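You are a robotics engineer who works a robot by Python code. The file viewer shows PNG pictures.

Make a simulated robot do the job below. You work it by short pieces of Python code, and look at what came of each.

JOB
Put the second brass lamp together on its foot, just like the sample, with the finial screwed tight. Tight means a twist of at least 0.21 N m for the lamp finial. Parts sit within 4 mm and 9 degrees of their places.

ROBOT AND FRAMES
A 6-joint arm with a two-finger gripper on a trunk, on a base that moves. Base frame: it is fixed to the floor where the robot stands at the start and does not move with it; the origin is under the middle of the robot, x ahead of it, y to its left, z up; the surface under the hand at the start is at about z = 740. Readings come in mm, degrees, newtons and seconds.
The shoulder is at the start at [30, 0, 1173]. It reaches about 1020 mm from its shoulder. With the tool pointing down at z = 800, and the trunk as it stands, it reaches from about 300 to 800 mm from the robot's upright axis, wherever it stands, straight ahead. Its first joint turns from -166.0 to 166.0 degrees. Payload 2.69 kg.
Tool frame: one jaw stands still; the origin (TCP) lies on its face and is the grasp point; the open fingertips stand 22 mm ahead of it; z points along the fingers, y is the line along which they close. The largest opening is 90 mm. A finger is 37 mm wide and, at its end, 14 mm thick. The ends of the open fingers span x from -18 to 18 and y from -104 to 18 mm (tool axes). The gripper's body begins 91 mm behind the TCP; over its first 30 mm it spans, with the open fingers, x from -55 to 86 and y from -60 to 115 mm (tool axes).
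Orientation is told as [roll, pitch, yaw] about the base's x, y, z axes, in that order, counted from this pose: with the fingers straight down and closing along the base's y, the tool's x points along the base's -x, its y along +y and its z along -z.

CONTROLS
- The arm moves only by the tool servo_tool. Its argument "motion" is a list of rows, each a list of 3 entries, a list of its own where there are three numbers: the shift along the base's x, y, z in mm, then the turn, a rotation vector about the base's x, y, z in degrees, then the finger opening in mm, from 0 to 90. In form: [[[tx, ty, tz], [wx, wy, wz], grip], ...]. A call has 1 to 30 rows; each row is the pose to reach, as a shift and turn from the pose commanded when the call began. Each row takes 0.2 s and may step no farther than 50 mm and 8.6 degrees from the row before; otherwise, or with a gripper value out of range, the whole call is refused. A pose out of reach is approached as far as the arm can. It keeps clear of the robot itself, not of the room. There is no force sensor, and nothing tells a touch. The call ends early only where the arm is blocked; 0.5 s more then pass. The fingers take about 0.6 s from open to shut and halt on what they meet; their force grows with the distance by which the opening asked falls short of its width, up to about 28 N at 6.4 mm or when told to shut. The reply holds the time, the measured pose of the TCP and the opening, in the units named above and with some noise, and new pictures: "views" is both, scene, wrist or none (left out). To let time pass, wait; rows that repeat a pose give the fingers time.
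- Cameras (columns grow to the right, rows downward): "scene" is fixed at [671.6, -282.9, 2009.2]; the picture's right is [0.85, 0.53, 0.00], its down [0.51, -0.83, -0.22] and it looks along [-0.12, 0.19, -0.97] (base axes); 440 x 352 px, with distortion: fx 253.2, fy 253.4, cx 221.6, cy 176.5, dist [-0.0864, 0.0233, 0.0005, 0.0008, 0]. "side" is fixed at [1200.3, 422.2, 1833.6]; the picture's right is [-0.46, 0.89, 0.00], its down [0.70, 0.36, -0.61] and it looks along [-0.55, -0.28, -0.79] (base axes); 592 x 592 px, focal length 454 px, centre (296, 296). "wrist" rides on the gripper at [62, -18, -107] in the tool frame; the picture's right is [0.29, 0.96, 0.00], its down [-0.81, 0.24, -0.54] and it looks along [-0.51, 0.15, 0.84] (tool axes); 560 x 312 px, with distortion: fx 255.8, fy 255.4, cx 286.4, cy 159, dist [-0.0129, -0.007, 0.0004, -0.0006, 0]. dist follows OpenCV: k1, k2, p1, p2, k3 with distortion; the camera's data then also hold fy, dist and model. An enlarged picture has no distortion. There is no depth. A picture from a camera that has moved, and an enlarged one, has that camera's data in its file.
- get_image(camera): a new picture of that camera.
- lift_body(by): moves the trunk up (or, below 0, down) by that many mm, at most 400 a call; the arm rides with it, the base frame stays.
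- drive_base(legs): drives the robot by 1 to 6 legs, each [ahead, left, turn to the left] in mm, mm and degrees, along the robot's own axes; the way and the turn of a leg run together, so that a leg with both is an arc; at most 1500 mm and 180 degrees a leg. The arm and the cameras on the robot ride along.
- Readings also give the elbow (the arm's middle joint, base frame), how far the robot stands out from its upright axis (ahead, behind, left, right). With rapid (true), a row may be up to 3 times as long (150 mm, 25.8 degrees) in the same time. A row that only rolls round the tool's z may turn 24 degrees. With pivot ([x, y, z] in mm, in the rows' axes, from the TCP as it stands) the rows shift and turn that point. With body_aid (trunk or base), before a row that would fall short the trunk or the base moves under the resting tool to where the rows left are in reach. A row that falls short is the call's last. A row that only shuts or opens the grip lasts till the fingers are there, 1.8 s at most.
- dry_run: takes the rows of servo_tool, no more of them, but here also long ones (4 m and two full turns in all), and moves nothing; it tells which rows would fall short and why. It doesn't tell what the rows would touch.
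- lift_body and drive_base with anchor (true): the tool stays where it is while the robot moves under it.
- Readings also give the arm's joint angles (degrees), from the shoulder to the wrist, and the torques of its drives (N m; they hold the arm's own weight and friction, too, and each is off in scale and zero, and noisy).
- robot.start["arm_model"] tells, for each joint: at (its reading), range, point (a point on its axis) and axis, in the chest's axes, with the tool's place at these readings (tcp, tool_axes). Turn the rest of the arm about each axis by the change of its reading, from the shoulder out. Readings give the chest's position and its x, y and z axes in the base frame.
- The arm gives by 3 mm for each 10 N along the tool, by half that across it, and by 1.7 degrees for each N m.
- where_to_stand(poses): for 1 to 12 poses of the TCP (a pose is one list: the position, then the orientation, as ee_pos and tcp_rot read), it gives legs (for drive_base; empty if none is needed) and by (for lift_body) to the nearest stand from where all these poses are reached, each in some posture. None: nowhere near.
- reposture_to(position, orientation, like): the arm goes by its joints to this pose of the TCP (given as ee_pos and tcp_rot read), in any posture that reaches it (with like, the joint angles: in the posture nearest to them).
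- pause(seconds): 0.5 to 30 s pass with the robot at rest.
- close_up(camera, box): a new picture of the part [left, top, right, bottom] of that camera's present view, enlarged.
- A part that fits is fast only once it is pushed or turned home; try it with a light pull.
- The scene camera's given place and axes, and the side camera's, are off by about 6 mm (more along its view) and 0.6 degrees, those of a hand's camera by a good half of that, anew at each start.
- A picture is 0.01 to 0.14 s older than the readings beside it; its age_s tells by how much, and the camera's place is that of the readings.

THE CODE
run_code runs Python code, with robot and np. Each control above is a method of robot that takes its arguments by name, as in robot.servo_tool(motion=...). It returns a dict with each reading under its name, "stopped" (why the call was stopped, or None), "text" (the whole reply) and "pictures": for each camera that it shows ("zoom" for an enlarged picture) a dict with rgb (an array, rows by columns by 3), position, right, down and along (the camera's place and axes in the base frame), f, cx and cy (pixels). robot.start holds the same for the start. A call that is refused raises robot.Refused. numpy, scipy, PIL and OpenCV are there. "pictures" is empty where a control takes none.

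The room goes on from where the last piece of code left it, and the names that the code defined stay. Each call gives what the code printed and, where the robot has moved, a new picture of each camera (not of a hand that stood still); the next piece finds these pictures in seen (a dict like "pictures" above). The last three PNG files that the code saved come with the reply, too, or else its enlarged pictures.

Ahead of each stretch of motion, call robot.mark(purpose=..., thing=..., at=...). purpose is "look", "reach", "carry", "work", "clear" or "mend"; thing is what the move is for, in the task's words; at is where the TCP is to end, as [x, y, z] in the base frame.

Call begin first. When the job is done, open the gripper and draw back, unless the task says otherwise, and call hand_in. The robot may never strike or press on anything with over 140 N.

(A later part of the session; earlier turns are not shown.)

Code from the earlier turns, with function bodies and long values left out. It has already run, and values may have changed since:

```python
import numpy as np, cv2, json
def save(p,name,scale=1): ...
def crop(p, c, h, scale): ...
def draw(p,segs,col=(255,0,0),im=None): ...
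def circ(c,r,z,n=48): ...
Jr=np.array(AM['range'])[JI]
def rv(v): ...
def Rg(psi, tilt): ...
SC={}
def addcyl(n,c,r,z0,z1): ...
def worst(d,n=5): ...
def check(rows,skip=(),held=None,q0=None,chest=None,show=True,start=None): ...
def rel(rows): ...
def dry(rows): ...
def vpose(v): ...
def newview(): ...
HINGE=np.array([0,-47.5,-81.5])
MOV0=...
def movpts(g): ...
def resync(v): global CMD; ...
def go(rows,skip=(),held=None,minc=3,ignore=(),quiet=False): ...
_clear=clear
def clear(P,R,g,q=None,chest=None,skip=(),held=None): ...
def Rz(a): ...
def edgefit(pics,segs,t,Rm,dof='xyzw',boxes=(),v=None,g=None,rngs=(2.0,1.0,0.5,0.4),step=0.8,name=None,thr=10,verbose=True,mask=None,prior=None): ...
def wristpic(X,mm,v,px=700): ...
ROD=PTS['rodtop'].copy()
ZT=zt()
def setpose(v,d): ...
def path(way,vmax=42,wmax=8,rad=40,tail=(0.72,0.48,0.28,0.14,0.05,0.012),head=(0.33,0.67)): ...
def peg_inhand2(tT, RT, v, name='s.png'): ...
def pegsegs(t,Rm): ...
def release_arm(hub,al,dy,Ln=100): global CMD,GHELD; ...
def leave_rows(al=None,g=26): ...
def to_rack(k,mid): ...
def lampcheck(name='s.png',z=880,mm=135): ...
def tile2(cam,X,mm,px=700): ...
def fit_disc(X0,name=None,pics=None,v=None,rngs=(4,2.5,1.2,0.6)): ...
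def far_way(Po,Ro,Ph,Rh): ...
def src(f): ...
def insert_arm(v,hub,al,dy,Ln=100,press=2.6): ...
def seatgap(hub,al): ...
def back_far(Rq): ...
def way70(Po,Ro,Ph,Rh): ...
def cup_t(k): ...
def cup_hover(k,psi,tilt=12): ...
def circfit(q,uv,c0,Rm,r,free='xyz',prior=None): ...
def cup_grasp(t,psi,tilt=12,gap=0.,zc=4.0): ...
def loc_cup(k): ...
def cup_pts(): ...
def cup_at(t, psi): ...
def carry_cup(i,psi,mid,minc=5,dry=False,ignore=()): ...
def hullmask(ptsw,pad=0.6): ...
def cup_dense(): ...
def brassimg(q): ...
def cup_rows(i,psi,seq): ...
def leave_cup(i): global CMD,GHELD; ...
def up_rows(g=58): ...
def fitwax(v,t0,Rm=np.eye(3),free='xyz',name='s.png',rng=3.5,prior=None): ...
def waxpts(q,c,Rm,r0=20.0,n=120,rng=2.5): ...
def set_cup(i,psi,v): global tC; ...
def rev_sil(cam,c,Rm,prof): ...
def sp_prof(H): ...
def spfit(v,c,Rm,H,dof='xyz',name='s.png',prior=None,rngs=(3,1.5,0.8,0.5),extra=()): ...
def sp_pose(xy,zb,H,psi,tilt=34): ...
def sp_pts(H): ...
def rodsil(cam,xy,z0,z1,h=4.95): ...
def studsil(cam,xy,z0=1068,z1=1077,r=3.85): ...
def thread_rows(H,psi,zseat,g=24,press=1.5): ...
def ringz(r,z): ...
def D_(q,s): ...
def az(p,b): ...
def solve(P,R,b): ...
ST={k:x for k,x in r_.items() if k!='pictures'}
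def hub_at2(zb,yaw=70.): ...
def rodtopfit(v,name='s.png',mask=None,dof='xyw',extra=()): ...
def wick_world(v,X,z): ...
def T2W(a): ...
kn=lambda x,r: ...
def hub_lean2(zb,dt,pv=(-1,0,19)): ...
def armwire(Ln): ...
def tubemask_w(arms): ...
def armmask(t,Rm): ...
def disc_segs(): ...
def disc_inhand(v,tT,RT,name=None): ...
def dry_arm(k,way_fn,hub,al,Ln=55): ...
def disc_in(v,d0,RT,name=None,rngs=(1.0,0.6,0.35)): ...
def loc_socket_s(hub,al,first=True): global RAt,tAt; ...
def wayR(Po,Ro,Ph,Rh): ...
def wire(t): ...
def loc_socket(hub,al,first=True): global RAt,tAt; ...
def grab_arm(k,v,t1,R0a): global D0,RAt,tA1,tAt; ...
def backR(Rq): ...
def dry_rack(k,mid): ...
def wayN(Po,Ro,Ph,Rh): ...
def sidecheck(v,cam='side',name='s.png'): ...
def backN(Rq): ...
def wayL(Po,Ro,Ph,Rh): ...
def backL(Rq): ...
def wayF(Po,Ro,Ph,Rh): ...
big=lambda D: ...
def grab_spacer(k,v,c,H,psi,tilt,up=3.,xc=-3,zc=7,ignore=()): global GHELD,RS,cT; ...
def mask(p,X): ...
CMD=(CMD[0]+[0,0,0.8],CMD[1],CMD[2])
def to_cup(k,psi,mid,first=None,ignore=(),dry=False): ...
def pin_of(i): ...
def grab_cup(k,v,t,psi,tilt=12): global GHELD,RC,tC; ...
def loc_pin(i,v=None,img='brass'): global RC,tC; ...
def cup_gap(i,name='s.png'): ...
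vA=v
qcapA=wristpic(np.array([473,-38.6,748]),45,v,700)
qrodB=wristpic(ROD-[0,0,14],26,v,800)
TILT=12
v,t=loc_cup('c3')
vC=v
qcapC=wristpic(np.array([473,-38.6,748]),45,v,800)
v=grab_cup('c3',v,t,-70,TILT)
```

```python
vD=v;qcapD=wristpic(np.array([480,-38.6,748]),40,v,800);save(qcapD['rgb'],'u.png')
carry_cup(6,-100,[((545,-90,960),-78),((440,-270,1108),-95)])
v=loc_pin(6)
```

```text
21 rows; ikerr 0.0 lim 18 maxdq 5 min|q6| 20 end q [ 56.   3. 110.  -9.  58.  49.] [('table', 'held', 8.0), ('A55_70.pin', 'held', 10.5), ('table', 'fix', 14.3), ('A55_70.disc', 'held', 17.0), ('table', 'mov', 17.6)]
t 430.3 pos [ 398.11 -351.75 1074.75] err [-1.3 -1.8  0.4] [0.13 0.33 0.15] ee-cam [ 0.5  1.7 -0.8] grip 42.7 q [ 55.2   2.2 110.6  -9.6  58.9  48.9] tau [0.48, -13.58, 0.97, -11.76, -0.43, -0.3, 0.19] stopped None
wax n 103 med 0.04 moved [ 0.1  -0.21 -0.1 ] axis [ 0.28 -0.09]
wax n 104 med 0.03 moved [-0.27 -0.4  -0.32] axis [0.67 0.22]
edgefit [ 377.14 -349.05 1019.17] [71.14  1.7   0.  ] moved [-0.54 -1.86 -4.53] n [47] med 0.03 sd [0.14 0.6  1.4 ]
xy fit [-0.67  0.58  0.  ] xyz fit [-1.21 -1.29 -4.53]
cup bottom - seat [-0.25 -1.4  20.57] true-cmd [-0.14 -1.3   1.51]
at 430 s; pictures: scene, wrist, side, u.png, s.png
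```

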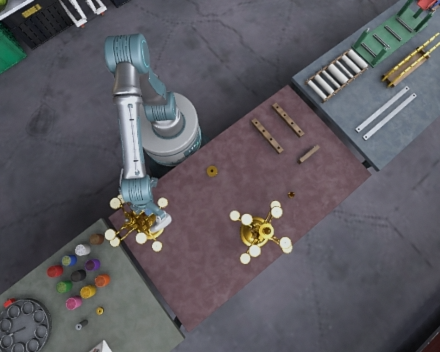

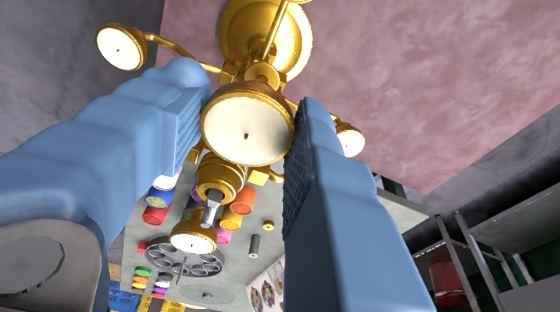

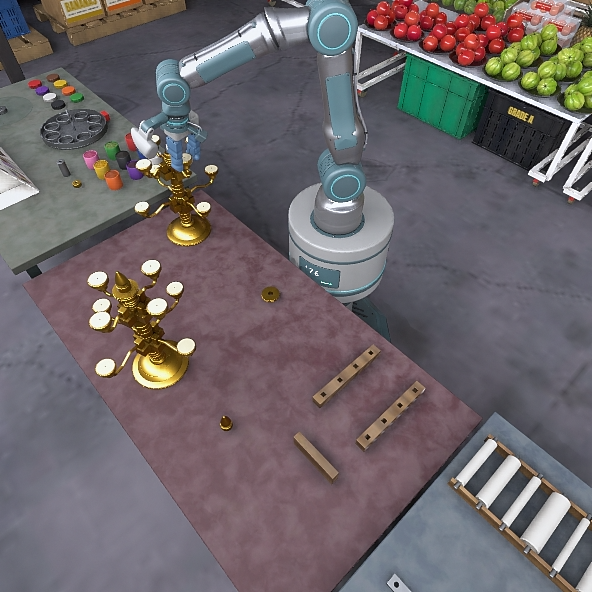

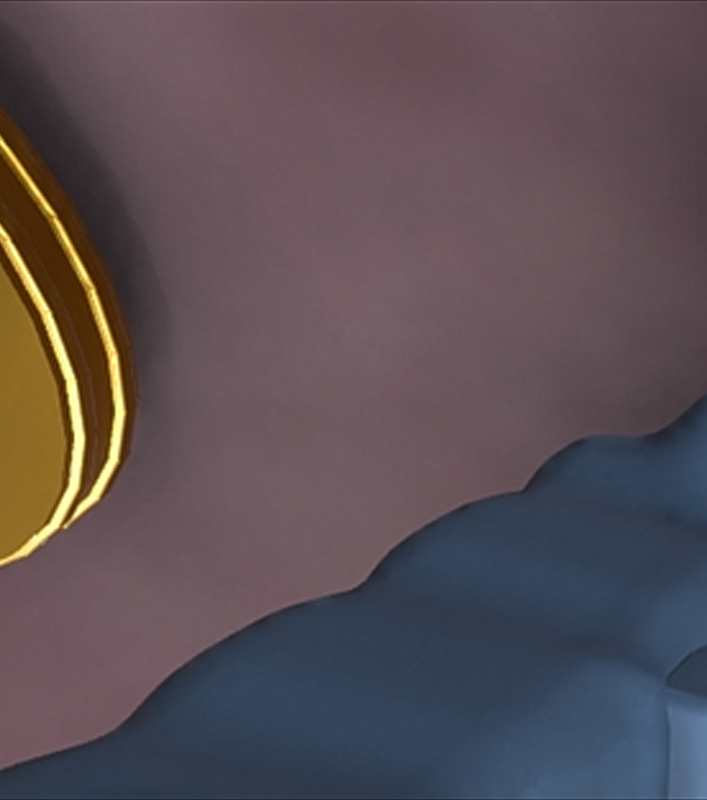

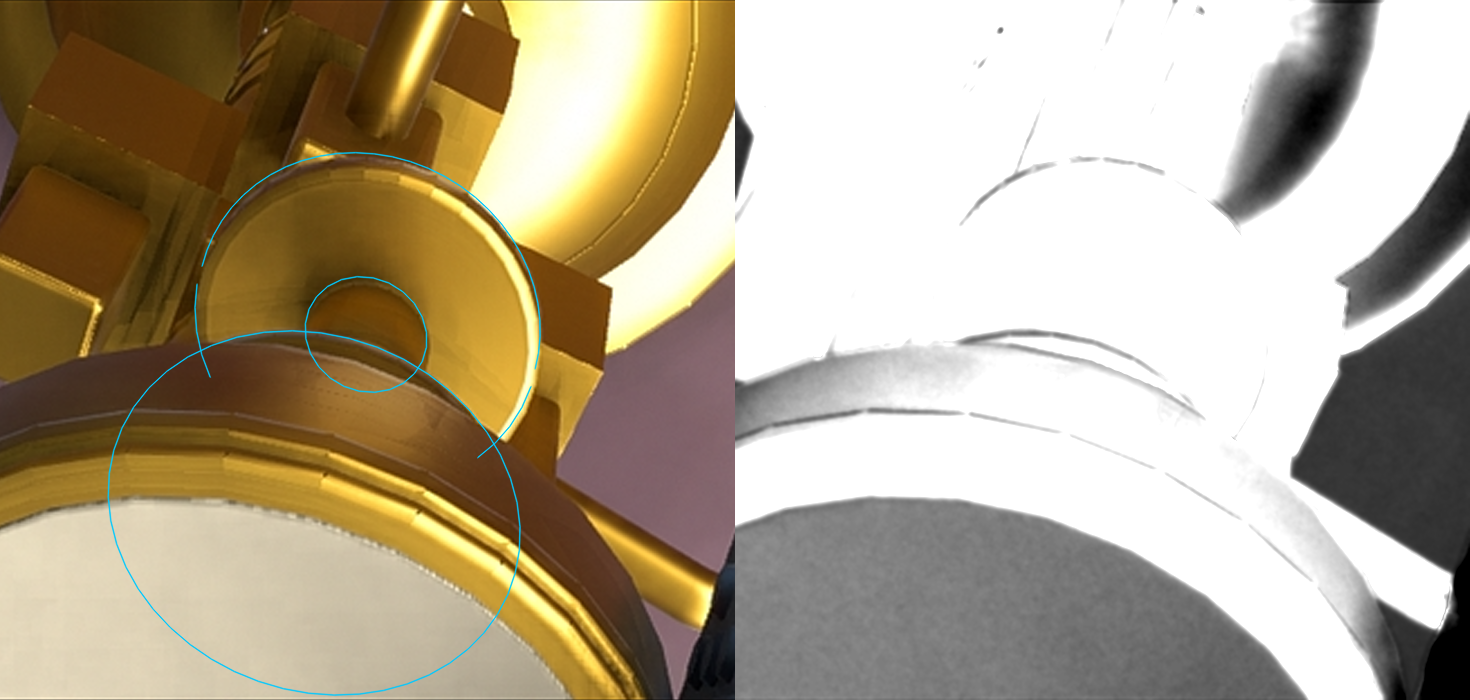

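```python
v=loc_pin(6,v,img='gray')
vE=v;qrodE=wristpic(ROD-[0,0,14],26,v,800);save(qrodE['rgb'],'t.png')
```

```text
wax n 104 med 0.05 moved [ 0.05 -0.1  -0.05] axis [ 0.28 -0.09]
wax n 104 med 0.03 moved [-0.26 -0.37 -0.29] axis [0.65 0.19]
edgefit [ 378.59 -347.52 1024.86] [71.14  1.7   0.  ] moved [0.11 0.49 1.16] n [188] med 0.05 sd [0.07 0.27 0.62]
xy fit [ 0.13 -0.25  0.  ] xyz fit [0.24 0.24 1.16]
cup bottom - seat [-0.38 -1.28 20.16] true-cmd [-0.3  -1.13  1.13]
at 430 s; pictures: s.png, t.png
```

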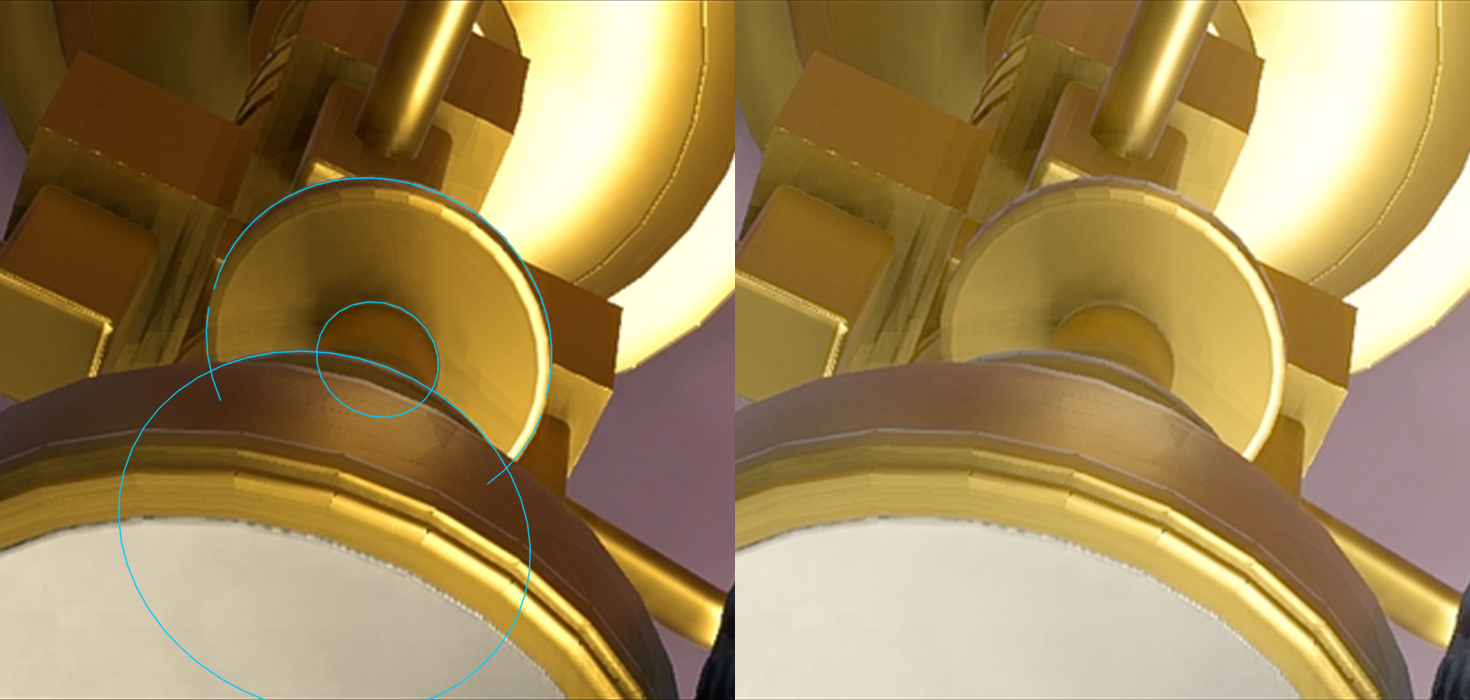

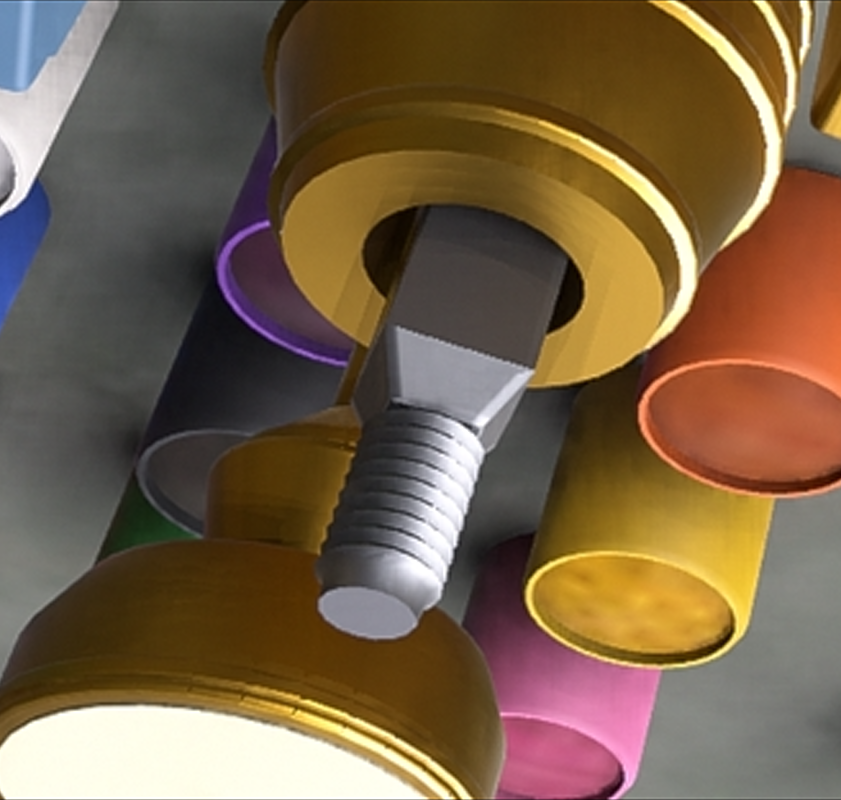

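```python
v=set_cup(6,-100,v)
vF=v;qrodF=wristpic(ROD-[0,0,14],26,v,800)
```

```text
t 432.5 pos [ 399.63 -349.65 1057.06] err [ 0.2 -0.3  3.1] [-0.41  0.24 -0.4 ] ee-cam [ 0.6  0.4 -2.1] grip 42.7 q [ 54.9   2.8 113.  -10.5  55.7  50.8] tau [0.85, -11.22, 0.9, -8.87, -0.48, -0.63, 0.06] stopped None
by readings [0.51 0.28 0.65]
at 432 s; pictures: scene, wrist, side, s.png
```

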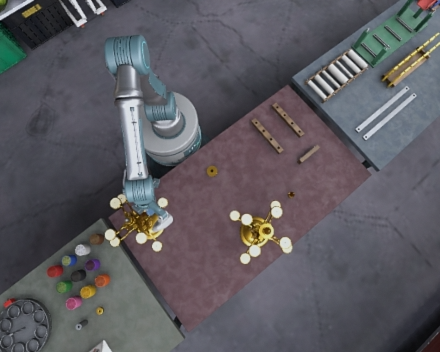

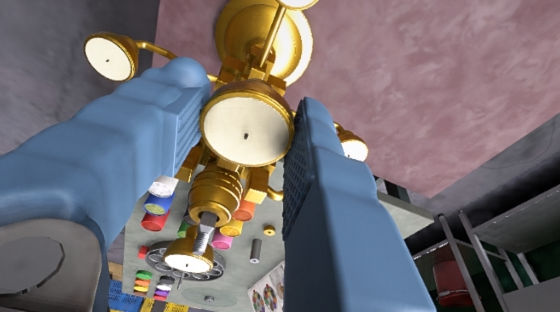

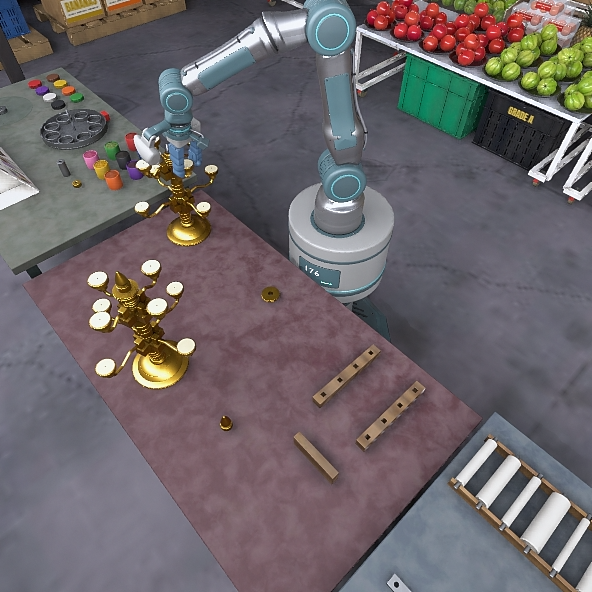

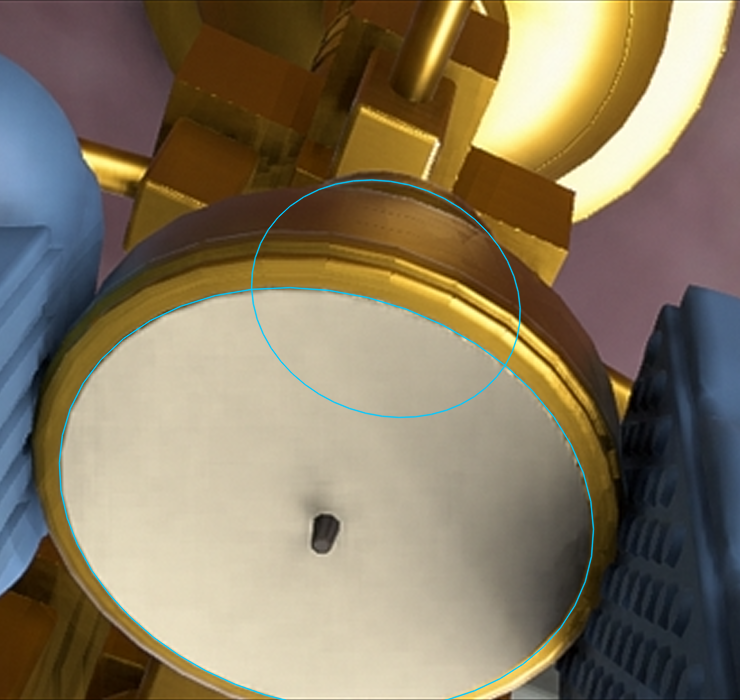

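```python
ts=[tile2('side',np.array([815.8,-189.9,1085]),60,600),tile2('side',np.array([473,-38.6,748]),45,600),tile2('side',np.array([881,64,765]),45,600)]
save(np.hstack([cv2.resize(np.asarray(q['rgb']),(600,600)) for q in ts]),'s.png')
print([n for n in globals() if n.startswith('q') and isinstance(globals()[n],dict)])
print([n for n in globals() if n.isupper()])
```

```text
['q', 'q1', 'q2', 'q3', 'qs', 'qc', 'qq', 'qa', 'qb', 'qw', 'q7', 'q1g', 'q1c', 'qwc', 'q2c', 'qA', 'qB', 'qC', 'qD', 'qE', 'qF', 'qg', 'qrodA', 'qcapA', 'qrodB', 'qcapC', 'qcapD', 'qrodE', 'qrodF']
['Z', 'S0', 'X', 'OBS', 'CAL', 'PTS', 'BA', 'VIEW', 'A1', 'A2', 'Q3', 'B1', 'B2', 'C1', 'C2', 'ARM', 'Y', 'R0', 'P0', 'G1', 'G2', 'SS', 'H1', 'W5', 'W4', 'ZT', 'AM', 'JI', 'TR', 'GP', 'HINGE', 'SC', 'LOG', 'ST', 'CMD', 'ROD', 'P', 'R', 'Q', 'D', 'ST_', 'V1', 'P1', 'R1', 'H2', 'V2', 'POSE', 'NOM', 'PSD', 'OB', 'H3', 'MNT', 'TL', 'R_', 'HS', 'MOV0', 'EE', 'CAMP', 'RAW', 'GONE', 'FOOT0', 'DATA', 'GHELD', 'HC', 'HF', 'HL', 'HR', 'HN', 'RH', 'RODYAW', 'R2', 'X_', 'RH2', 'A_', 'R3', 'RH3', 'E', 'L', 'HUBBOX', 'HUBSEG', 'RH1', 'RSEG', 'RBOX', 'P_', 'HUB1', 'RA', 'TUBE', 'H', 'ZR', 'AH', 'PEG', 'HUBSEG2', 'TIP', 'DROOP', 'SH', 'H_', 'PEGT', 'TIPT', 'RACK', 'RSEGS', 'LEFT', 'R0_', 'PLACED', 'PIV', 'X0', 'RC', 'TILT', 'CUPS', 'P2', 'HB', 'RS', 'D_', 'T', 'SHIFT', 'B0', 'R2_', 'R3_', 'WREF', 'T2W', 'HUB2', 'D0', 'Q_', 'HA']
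at 432 s; pictures: s.png
```

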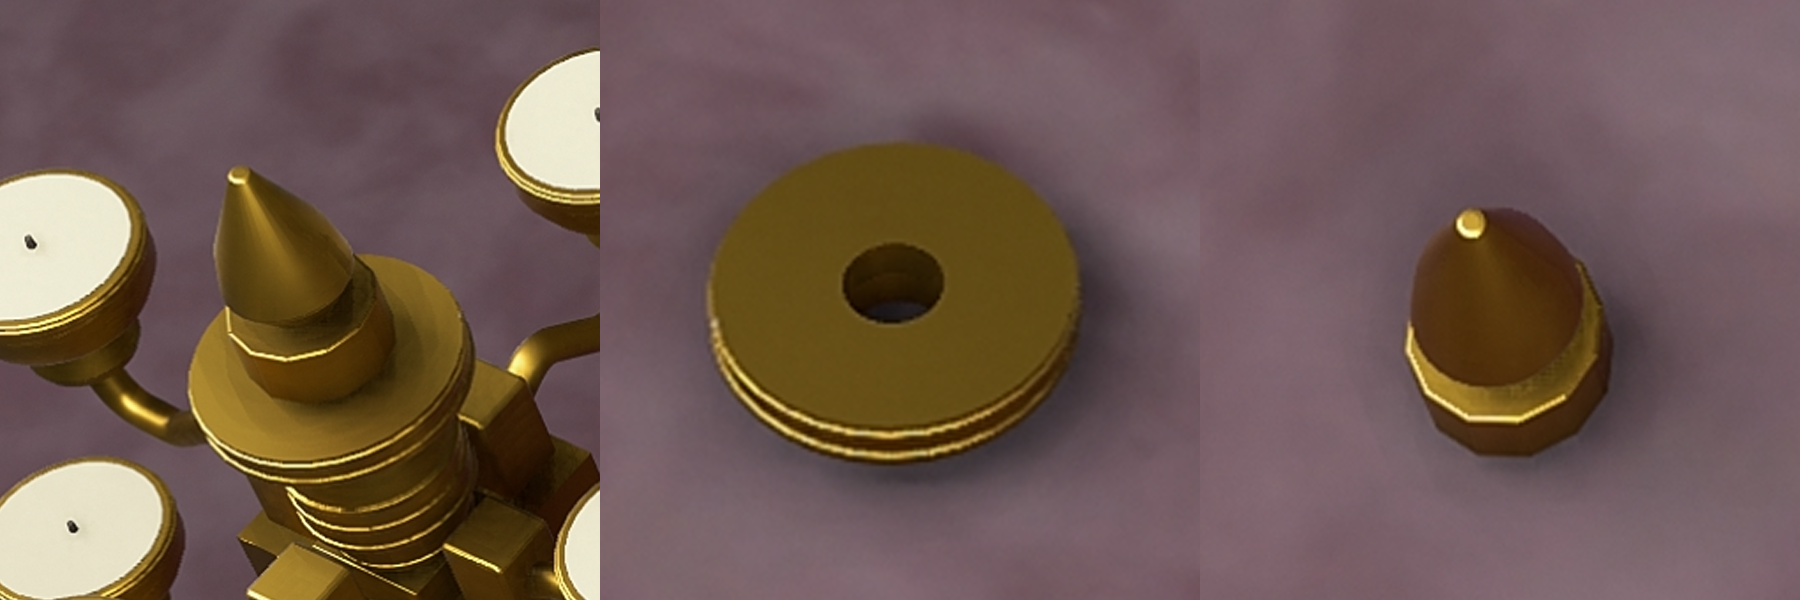

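```python
qs_cap=ts[1]
c0=np.array([473,-38.6,753.8])
def gam(q,g=0.7): return dict(q,rgb=np.clip((np.asarray(q['rgb'])/255.)**g*255,0,255).astype(np.uint8))
res={}
for nm,q,vv in (('A',qcapA,vA),('C',qcapC,vC)):
    t_,_=edgefit([gam(q)],[circ([0,0],7.5,0,48)],c0,np.eye(3),'xy',(),None,rngs=(4,2,1,0.5),step=0.5,thr=5)
    res[nm]=t_
ims=[]
for nm,q in (('A',qcapA),('C',qcapC)):
    c=res[nm];ims.append(D_(q,[circ(c[:2],7.5,c[2],48),circ(c[:2],27,c[2],96),circ(c[:2],7.5,ZT,48)]))
save(np.hstack([cv2.resize(i,(int(i.shape[1]*800/i.shape[0]),800)) for i in ims]),'s.png')
```

```text
edgefit [474.11 -38.29 753.8 ] [0. 0. 0.] moved [1.11 0.31 0.  ] n [48] med 0.03 sd [0.08 0.08]
edgefit [474.45 -39.25 753.8 ] [0. 0. 0.] moved [ 1.45 -0.65  0.  ] n [46] med 0.07 sd [0.12 0.11]
at 432 s; pictures: none, as the robot has not moved
```

View /tmp/s.png

```text
The path /tmp/s.png does not exist. Please provide a valid path.
```

```python
import os;print(os.getcwd());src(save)
save(np.hstack([cv2.resize(i,(int(i.shape[1]*800/i.shape[0]),800)) for i in ims]),'t.png')
```

```text
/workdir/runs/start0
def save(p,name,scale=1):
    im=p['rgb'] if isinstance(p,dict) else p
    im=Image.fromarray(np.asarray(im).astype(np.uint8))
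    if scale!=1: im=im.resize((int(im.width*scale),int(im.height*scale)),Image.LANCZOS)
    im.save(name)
at 432 s; pictures: none, as the robot has not moved
```

```python
print([i.shape for i in ims])
save(ims[0],'s.png');save(ims[1],'t.png')
```

```text
[(700, 722, 3), (800, 1230, 3)]
at 432 s; pictures: s.png, t.png
```

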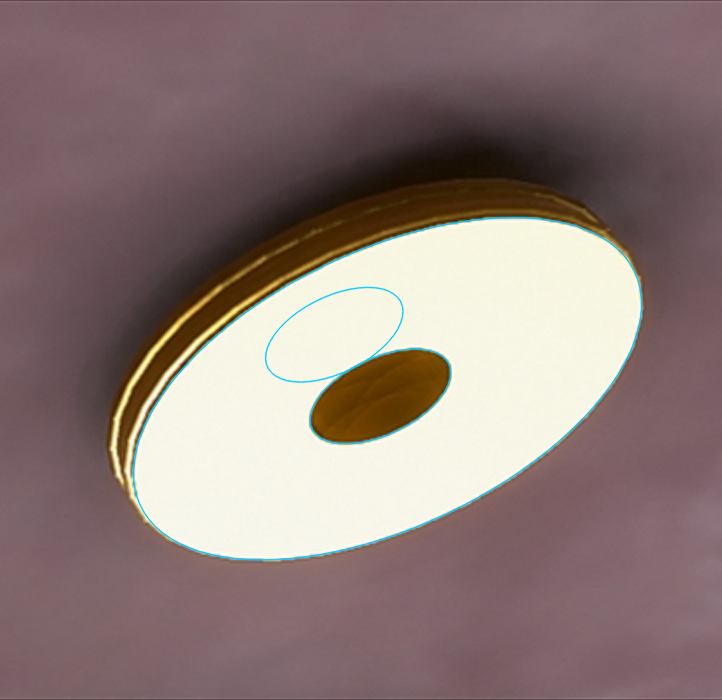

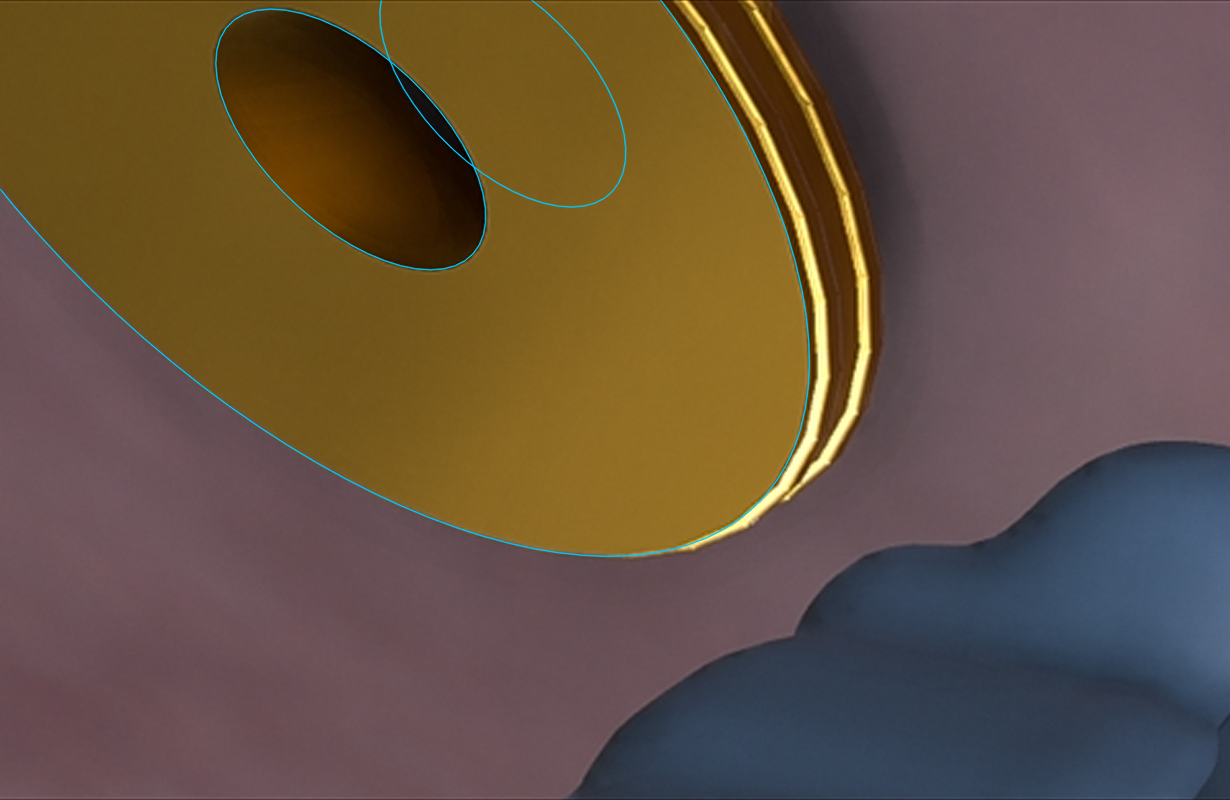

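```python
for nm,q in (('A',qcapA),('C',qcapC)):
    d=np.array(q['position'])-res[nm];print(nm,np.degrees(np.arctan2(d[2],np.hypot(*d[:2]))))
cols=[(0,200,255),(255,0,0),(0,255,0),(255,0,255)]
def rings(q,c,rz):
    im=dict(q)
    for (r,z),col in zip(rz,cols):
        im['rgb']=draw(im,[circ(c[:2],r,ZT+z,96)],col)
    return im['rgb']
rz=[(28,11.5),(28,6.5),(27,4),(27,0)]
a=rings(crop(qcapA,[80,150,480,550]) if False else qcapA,res['A'],rz);b=rings(qcapC,res['C'],rz)
save(a[140:580,80:520],'s.png',2);save(b[0:600,550:950],'t.png',1.6)
```

```text
A 42.76130154846716
C 44.632712743628765
at 432 s; pictures: s.png, t.png
```

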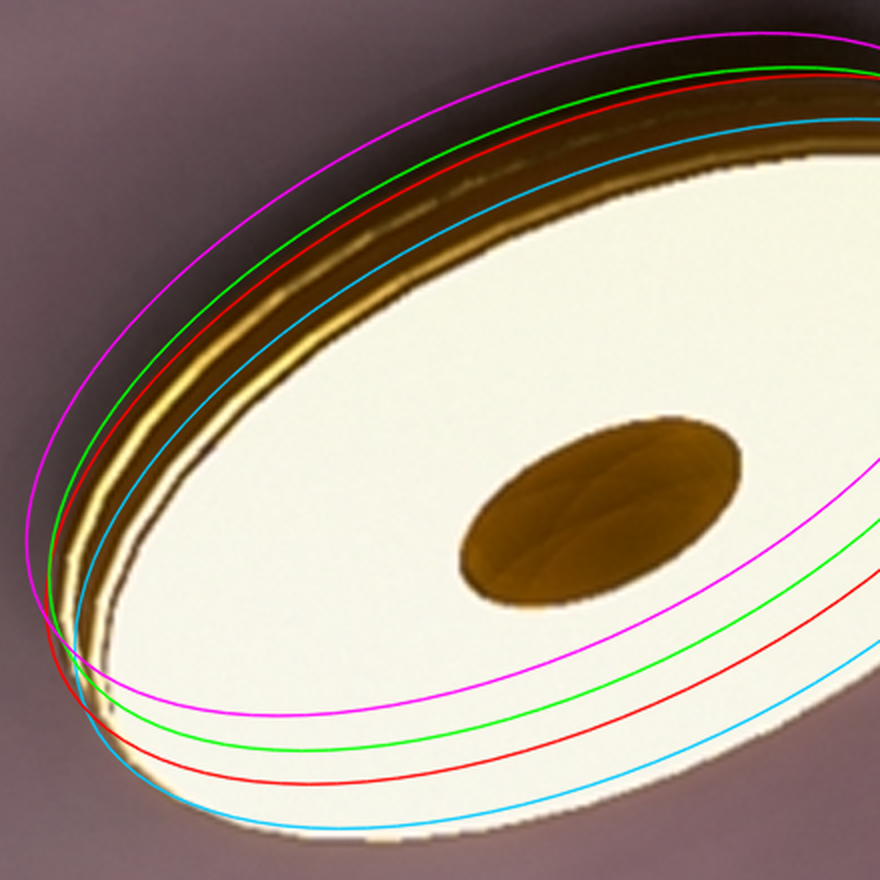

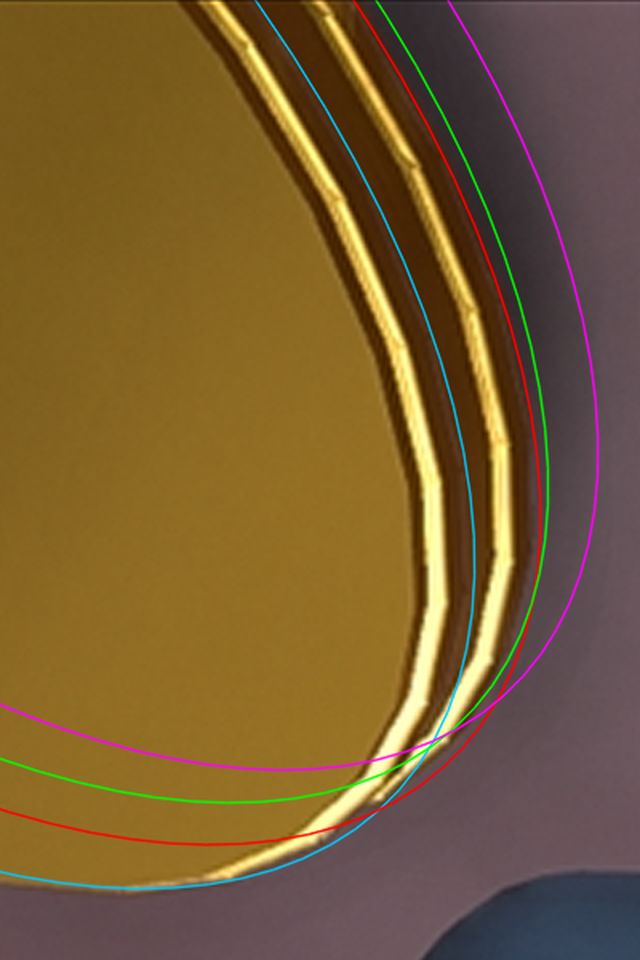

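```python
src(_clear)
print(HINGE, np.asarray(MOV0).shape if not isinstance(MOV0,(list,tuple)) else MOV0)
print(np.round(MOV0,1))
print(Jr)
print(ST['stands out'],ST['chest position'])
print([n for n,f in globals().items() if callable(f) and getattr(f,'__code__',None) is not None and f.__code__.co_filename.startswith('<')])
```

```text
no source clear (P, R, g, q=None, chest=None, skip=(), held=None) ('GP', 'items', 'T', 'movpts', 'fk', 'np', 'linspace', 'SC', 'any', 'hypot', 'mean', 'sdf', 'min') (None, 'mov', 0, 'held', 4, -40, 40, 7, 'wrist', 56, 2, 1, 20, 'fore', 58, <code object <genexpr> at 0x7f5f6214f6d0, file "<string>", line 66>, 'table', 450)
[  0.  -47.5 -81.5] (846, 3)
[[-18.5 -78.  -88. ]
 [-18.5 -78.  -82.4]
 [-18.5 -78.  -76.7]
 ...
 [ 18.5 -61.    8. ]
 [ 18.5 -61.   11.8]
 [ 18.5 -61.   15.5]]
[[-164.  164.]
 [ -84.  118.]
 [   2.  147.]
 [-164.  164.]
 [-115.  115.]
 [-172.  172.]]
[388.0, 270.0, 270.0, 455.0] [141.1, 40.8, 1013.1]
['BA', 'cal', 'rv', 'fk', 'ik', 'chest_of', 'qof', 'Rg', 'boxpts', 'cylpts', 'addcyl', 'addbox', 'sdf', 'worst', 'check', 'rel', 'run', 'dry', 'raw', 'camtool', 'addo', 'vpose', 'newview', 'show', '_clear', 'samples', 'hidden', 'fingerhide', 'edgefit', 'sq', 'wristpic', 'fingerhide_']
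at 432 s; pictures: none, as the robot has not moved
```

```python
CAP=np.array([474.3,-38.8,ZT])
def Rgl(psi,tilt=0,lean=0): return Rg(psi,tilt)@rv([np.radians(-lean),0,0])
def cap_grasp(c,psi,tilt,lean,gap=0.,hb=12.8,zb=6.0):
    # bulb contact (tool y=-55.4-gap, z=zb) lies hb above the table on the cap's rim
    R=Rgl(psi,tilt,lean);ey=R[:,1].copy();ey[2]=0;ey/=np.linalg.norm(ey)
    X=np.r_[c[:2],ZT+hb]-27.7*ey
    return X-R@np.array([0,-55.4*np.cos(np.radians(lean))-gap,zb]),R
b=(140.5,42.2)
for psi,tilt,lean in [(76,0,6),(76,0,4),(56,-2,5),(26,-5,5),(26,0,5),(26,-8,5),(-14,-8,4),(-64,0,4),(-100,0,4),(-100,8,4),(-64,-6,4)]:
    P,R=cap_grasp(CAP,psi,tilt,lean)
    q_,e=solve(P,R,b);D=clear(P,R,54,None,None,['cap'])
    print(psi,tilt,lean,P.round(1),q_.round(),round(e,2),'fix %.1f mov %.1f'%(D[('table','fix')],D[('table','mov')]))
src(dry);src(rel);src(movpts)
```

```text
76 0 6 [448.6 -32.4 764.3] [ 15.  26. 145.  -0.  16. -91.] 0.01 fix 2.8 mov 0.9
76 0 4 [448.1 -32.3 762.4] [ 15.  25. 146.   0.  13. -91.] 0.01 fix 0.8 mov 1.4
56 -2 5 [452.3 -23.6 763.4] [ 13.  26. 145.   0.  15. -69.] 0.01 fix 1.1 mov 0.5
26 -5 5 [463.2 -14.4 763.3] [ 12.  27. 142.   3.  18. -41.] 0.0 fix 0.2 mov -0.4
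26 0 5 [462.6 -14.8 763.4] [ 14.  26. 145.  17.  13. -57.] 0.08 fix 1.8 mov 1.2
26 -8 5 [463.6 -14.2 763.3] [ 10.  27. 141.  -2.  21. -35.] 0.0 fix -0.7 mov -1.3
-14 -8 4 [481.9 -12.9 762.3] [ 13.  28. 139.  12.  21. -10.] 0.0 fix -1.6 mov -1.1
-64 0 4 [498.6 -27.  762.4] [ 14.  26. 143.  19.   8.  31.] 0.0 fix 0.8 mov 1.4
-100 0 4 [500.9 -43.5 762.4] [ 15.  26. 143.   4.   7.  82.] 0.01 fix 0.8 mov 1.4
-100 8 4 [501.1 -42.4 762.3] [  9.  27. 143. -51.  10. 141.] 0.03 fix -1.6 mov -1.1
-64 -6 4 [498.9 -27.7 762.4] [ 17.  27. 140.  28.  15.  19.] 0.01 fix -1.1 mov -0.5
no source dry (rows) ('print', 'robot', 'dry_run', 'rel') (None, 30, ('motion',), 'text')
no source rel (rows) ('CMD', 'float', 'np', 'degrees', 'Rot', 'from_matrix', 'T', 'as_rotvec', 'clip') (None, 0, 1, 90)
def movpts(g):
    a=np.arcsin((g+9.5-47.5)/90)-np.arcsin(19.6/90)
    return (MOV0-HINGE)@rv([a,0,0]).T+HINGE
at 432 s; pictures: none, as the robot has not moved
```

```python
SC.pop('cap',None);addcyl('cap',CAP[:2],27.7,ZT,ZT+14)
cp=(26,-5,5)
def cap_rows():
    Pq,Rq=cap_grasp(CAP,*cp,gap=0,hb=14.0);Ph=Pq+6*Rq[:,1]+[0,0,32]
    return path(up_rows()+[(np.array([432,-235,1105.]),Rg(-72,8),62),(np.array([462,-50,935.]),Rgl(5,-3,4),70),(Ph+[0,0,45],Rq,70),(Ph,Rq,70)],rad=55,head=(0.15,0.45,0.75))
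rows=cap_rows();Q,D,e=check(rows);print(Q[::2].round(),worst(D,8),worst(big(D),4));dry(rows)
```

```text
25 rows; ikerr 0.0 lim 4 maxdq 6 min|q6| 24 end q [ 11.  20. 143.   3.  24. -39.] [('A55_70.disc', 'fix', 16.4), ('A55_70.pin', 'fix', 18.7), ('cap', 'fix', 22.1), ('A55_70.disc', 'mov', 26.8), ('cap', 'mov', 27.2)]
[[ 55.   3. 113. -10.  56.  51.]
 [ 55.   3. 110.  -9.  59.  49.]
 [ 53.  -1. 109.  -8.  64.  43.]
 [ 47.  -6. 114.  -5.  64.  33.]
 [ 42.  -8. 120.  -3.  63.  22.]
 [ 38.  -8. 125.  -1.  59.  10.]
 [ 33.  -7. 129.   0.  56.  -2.]
 [ 28.  -5. 133.   2.  53. -12.]
 [ 22.  -1. 136.   3.  49. -23.]
 [ 16.   5. 139.   3.  41. -32.]
 [ 11.  14. 142.   2.  31. -38.]
 [ 11.  19. 143.   2.  25. -39.]
 [ 11.  20. 143.   3.  24. -39.]] [('A55_70.disc', 'fix', 16.4), ('A55_70.pin', 'fix', 18.7), ('cap', 'fix', 22.1), ('A55_70.disc', 'mov', 26.8), ('cap', 'mov', 27.2), ('A55_70.pin', 'mov', 28.8), ('A55_70.tube', 'fix', 29.0), ('table', 'fix', 33.9)] [('rod', 'palm', 93.4), ('spAon', 'palm', 109.2), ('cup7', 'mount', 110.5), ('cup7', 'palm', 111.6)]
every row is in reach
at 432 s; pictures: scene, wrist, side
```

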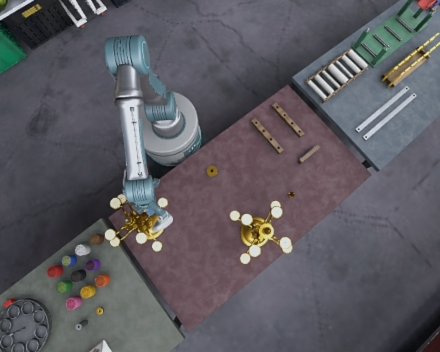

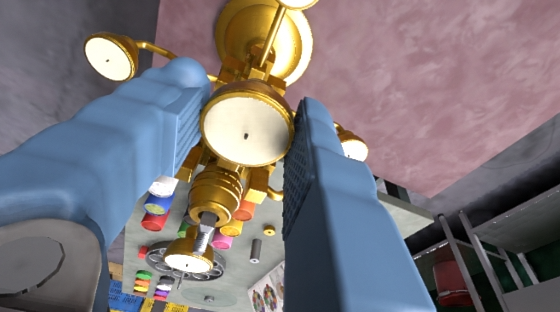

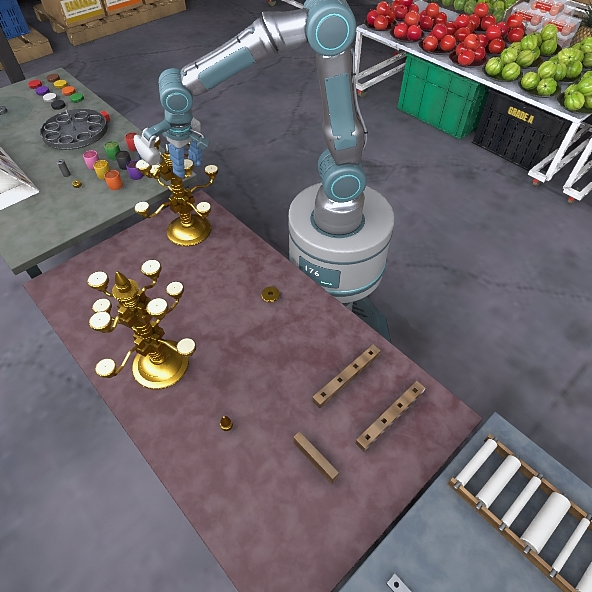

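```python
leave_cup(6)
robot.mark(purpose='reach',thing='cap disc',at=[float(x) for x in cap_grasp(CAP,*cp,hb=14)[0]])
go(cap_rows(),ignore=[('cup6','fix')],minc=4)
def capfit(v,top,Rm=np.eye(3),dof='xyz',name='s.png',prior=None,rngs=(3,1.5,0.8,0.5),hole2=True):
    q=wristpic(top-Rm[:,2]*4,36,v,950)
    o=(np.array(q['position'])-top)@Rm;a=np.arctan2(o[1],o[0])+np.pi+np.radians(np.linspace(-45,45,17))
    segs=[circ([0,0],26.93,0,96),circ([0,0],7.5,0,48)]
    if hole2: segs.append(np.c_[7.5*np.cos(a),7.5*np.sin(a),np.full(17,-14.)])
    return edgefit([gam(q)],segs,top,Rm,dof,(),v,rngs=rngs,step=0.7,thr=5,name=name,prior=prior)
v=newview();ct,_=capfit(v,CAP+[0,0,14])
```

```text
25 rows; ikerr 0.0 lim 4 maxdq 6 min|q6| 24 end q [ 11.  20. 143.   3.  24. -39.] [('cup6', 'fix', -0.0), ('cup6', 'mov', 8.6), ('A55_70.disc', 'fix', 17.1), ('A55_70.pin', 'fix', 18.9), ('cap', 'fix', 22.1)]
t 439.3 pos [461.84  -9.73 797.07] err [ 1.2 -0.7  0. ] [ 0.15  0.11 -0.26] ee-cam [-1.1 -0.1 -0.3] grip 70.3 q [ 10.7  20.2 143.    2.9  23.9 -39. ] tau [0.37, -14.39, 0.98, -4.1, -0.13, 0.07, 0.1] stopped None
edgefit [473.51 -38.69 754.75] [0. 0. 0.] moved [-0.79  0.11  0.95] n [251] med 0.04 sd [0.06 0.05 0.17]
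at 439 s; pictures: scene, wrist, side, s.png
```

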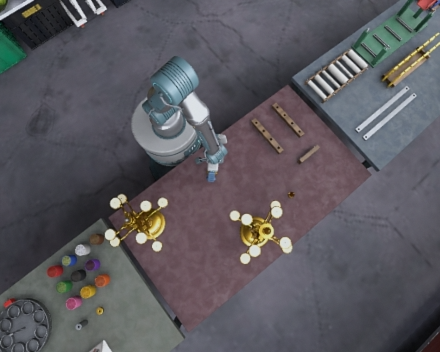

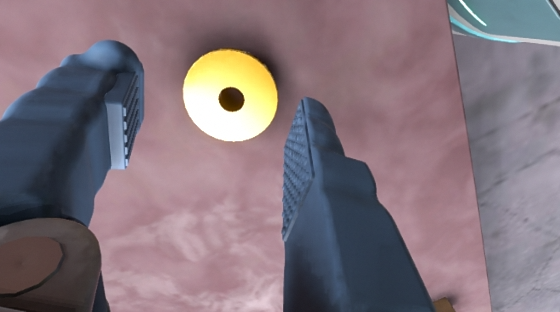

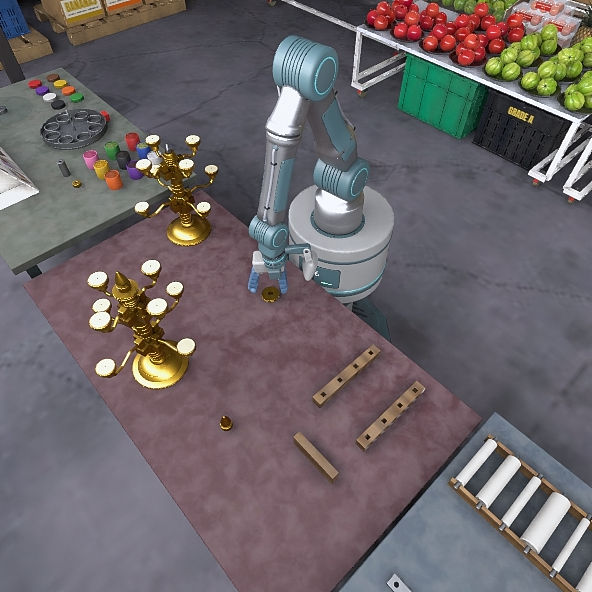

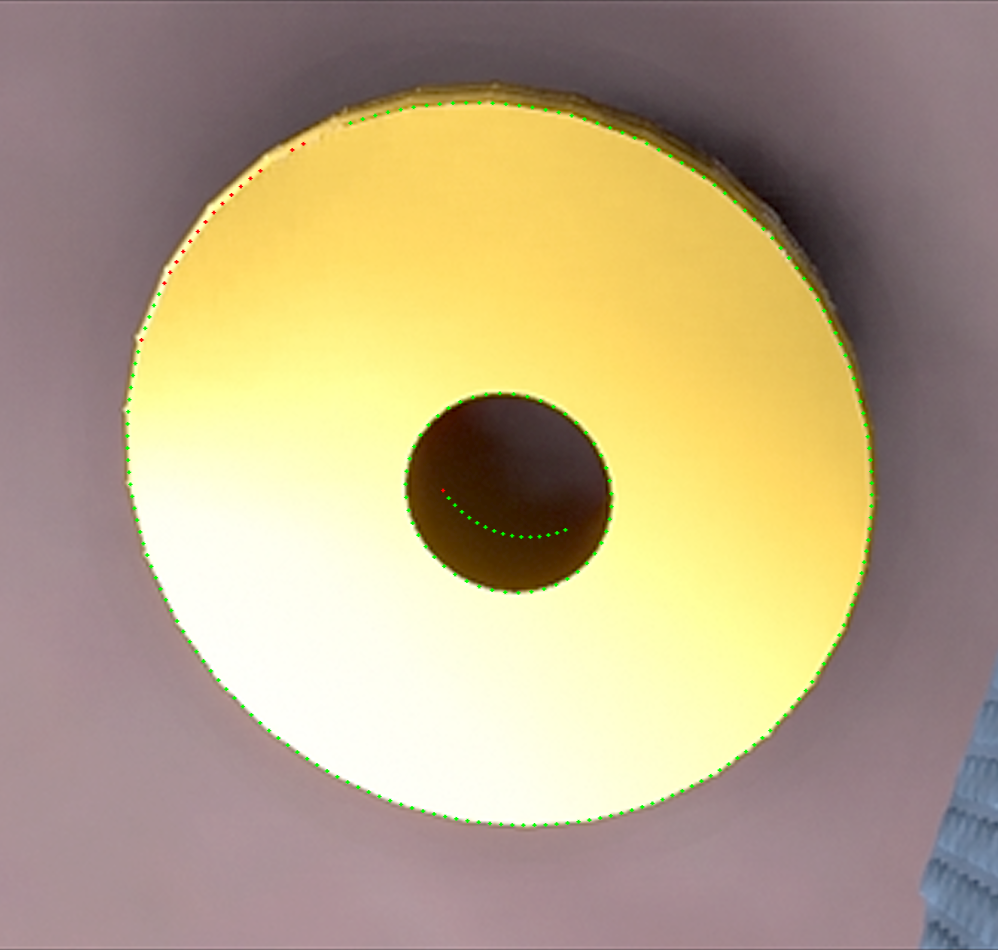

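```python
setpose(v,np.array([0,0,ct[2]-ZT-14]));ct[2]=ZT+14;resync(v)
SC.pop('cap');addcyl('cap',ct[:2],27.7,ZT,ZT+14)
Pq,Rq=cap_grasp(ct,*cp,gap=0.0,hb=14.0);ey=Rq[:,1];up=np.array([0,0,1.]);o=CMD[0]-Pq;h=o[2];lat=o-h*up
print(o)
rows=[(Pq+h*0.82*up+0.8*lat,Rq,70),(Pq+h*0.55*up+3.8*ey,Rq,69),(Pq+h*0.28*up+3*ey,Rq,67),(Pq+3.2*up+1.8*ey,Rq,65),(Pq+0.6*up+0.6*ey,Rq,62),(Pq,Rq,57),(Pq,Rq,44)]
GHELD=55;go(rows,skip=['cap'],minc=0.3);SC.pop('cap')
v=newview();c1,R1=capfit(v,ct,dof='xyzuv',prior=[2,2,2,2,2,0],hole2=False)
P,R=vpose(v);print('top centre in tool',(c1-P)@R)
```

```text
[-1.16  4.55 31.44]
7 rows; ikerr 0.0 lim 4 maxdq 2 min|q6| 18 end q [ 12.  26. 142.   3.  18. -41.] [('table', 'mov', 1.0), ('table', 'fix', 1.4), ('table', 'palm', 104.8), ('table', 'cam', 113.6), ('table', 'mount', 114.3)]
t 441.5 pos [464.19 -13.34 764.52] err [ 1.8  1.  -0. ] [ 0.12 -0.17 -0.04] ee-cam [-0.8  0.4 -0.7] grip 52.8 q [ 11.4  26.  142.9   3.7  17.8 -40.9] tau [1.05, -16.6, 0.13, -2.67, -0.22, 0.2, 0.26] stopped None
edgefit [474.16 -36.22 755.15] [-0.   -0.03 -0.  ] moved [0.65 2.47 1.35] n [191] med 0.03 sd [0.06 0.06 0.18 0.14 0.19]
top centre in tool [  0.03 -25.99   6.8 ]
at 442 s; pictures: scene, wrist, side, s.png
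```

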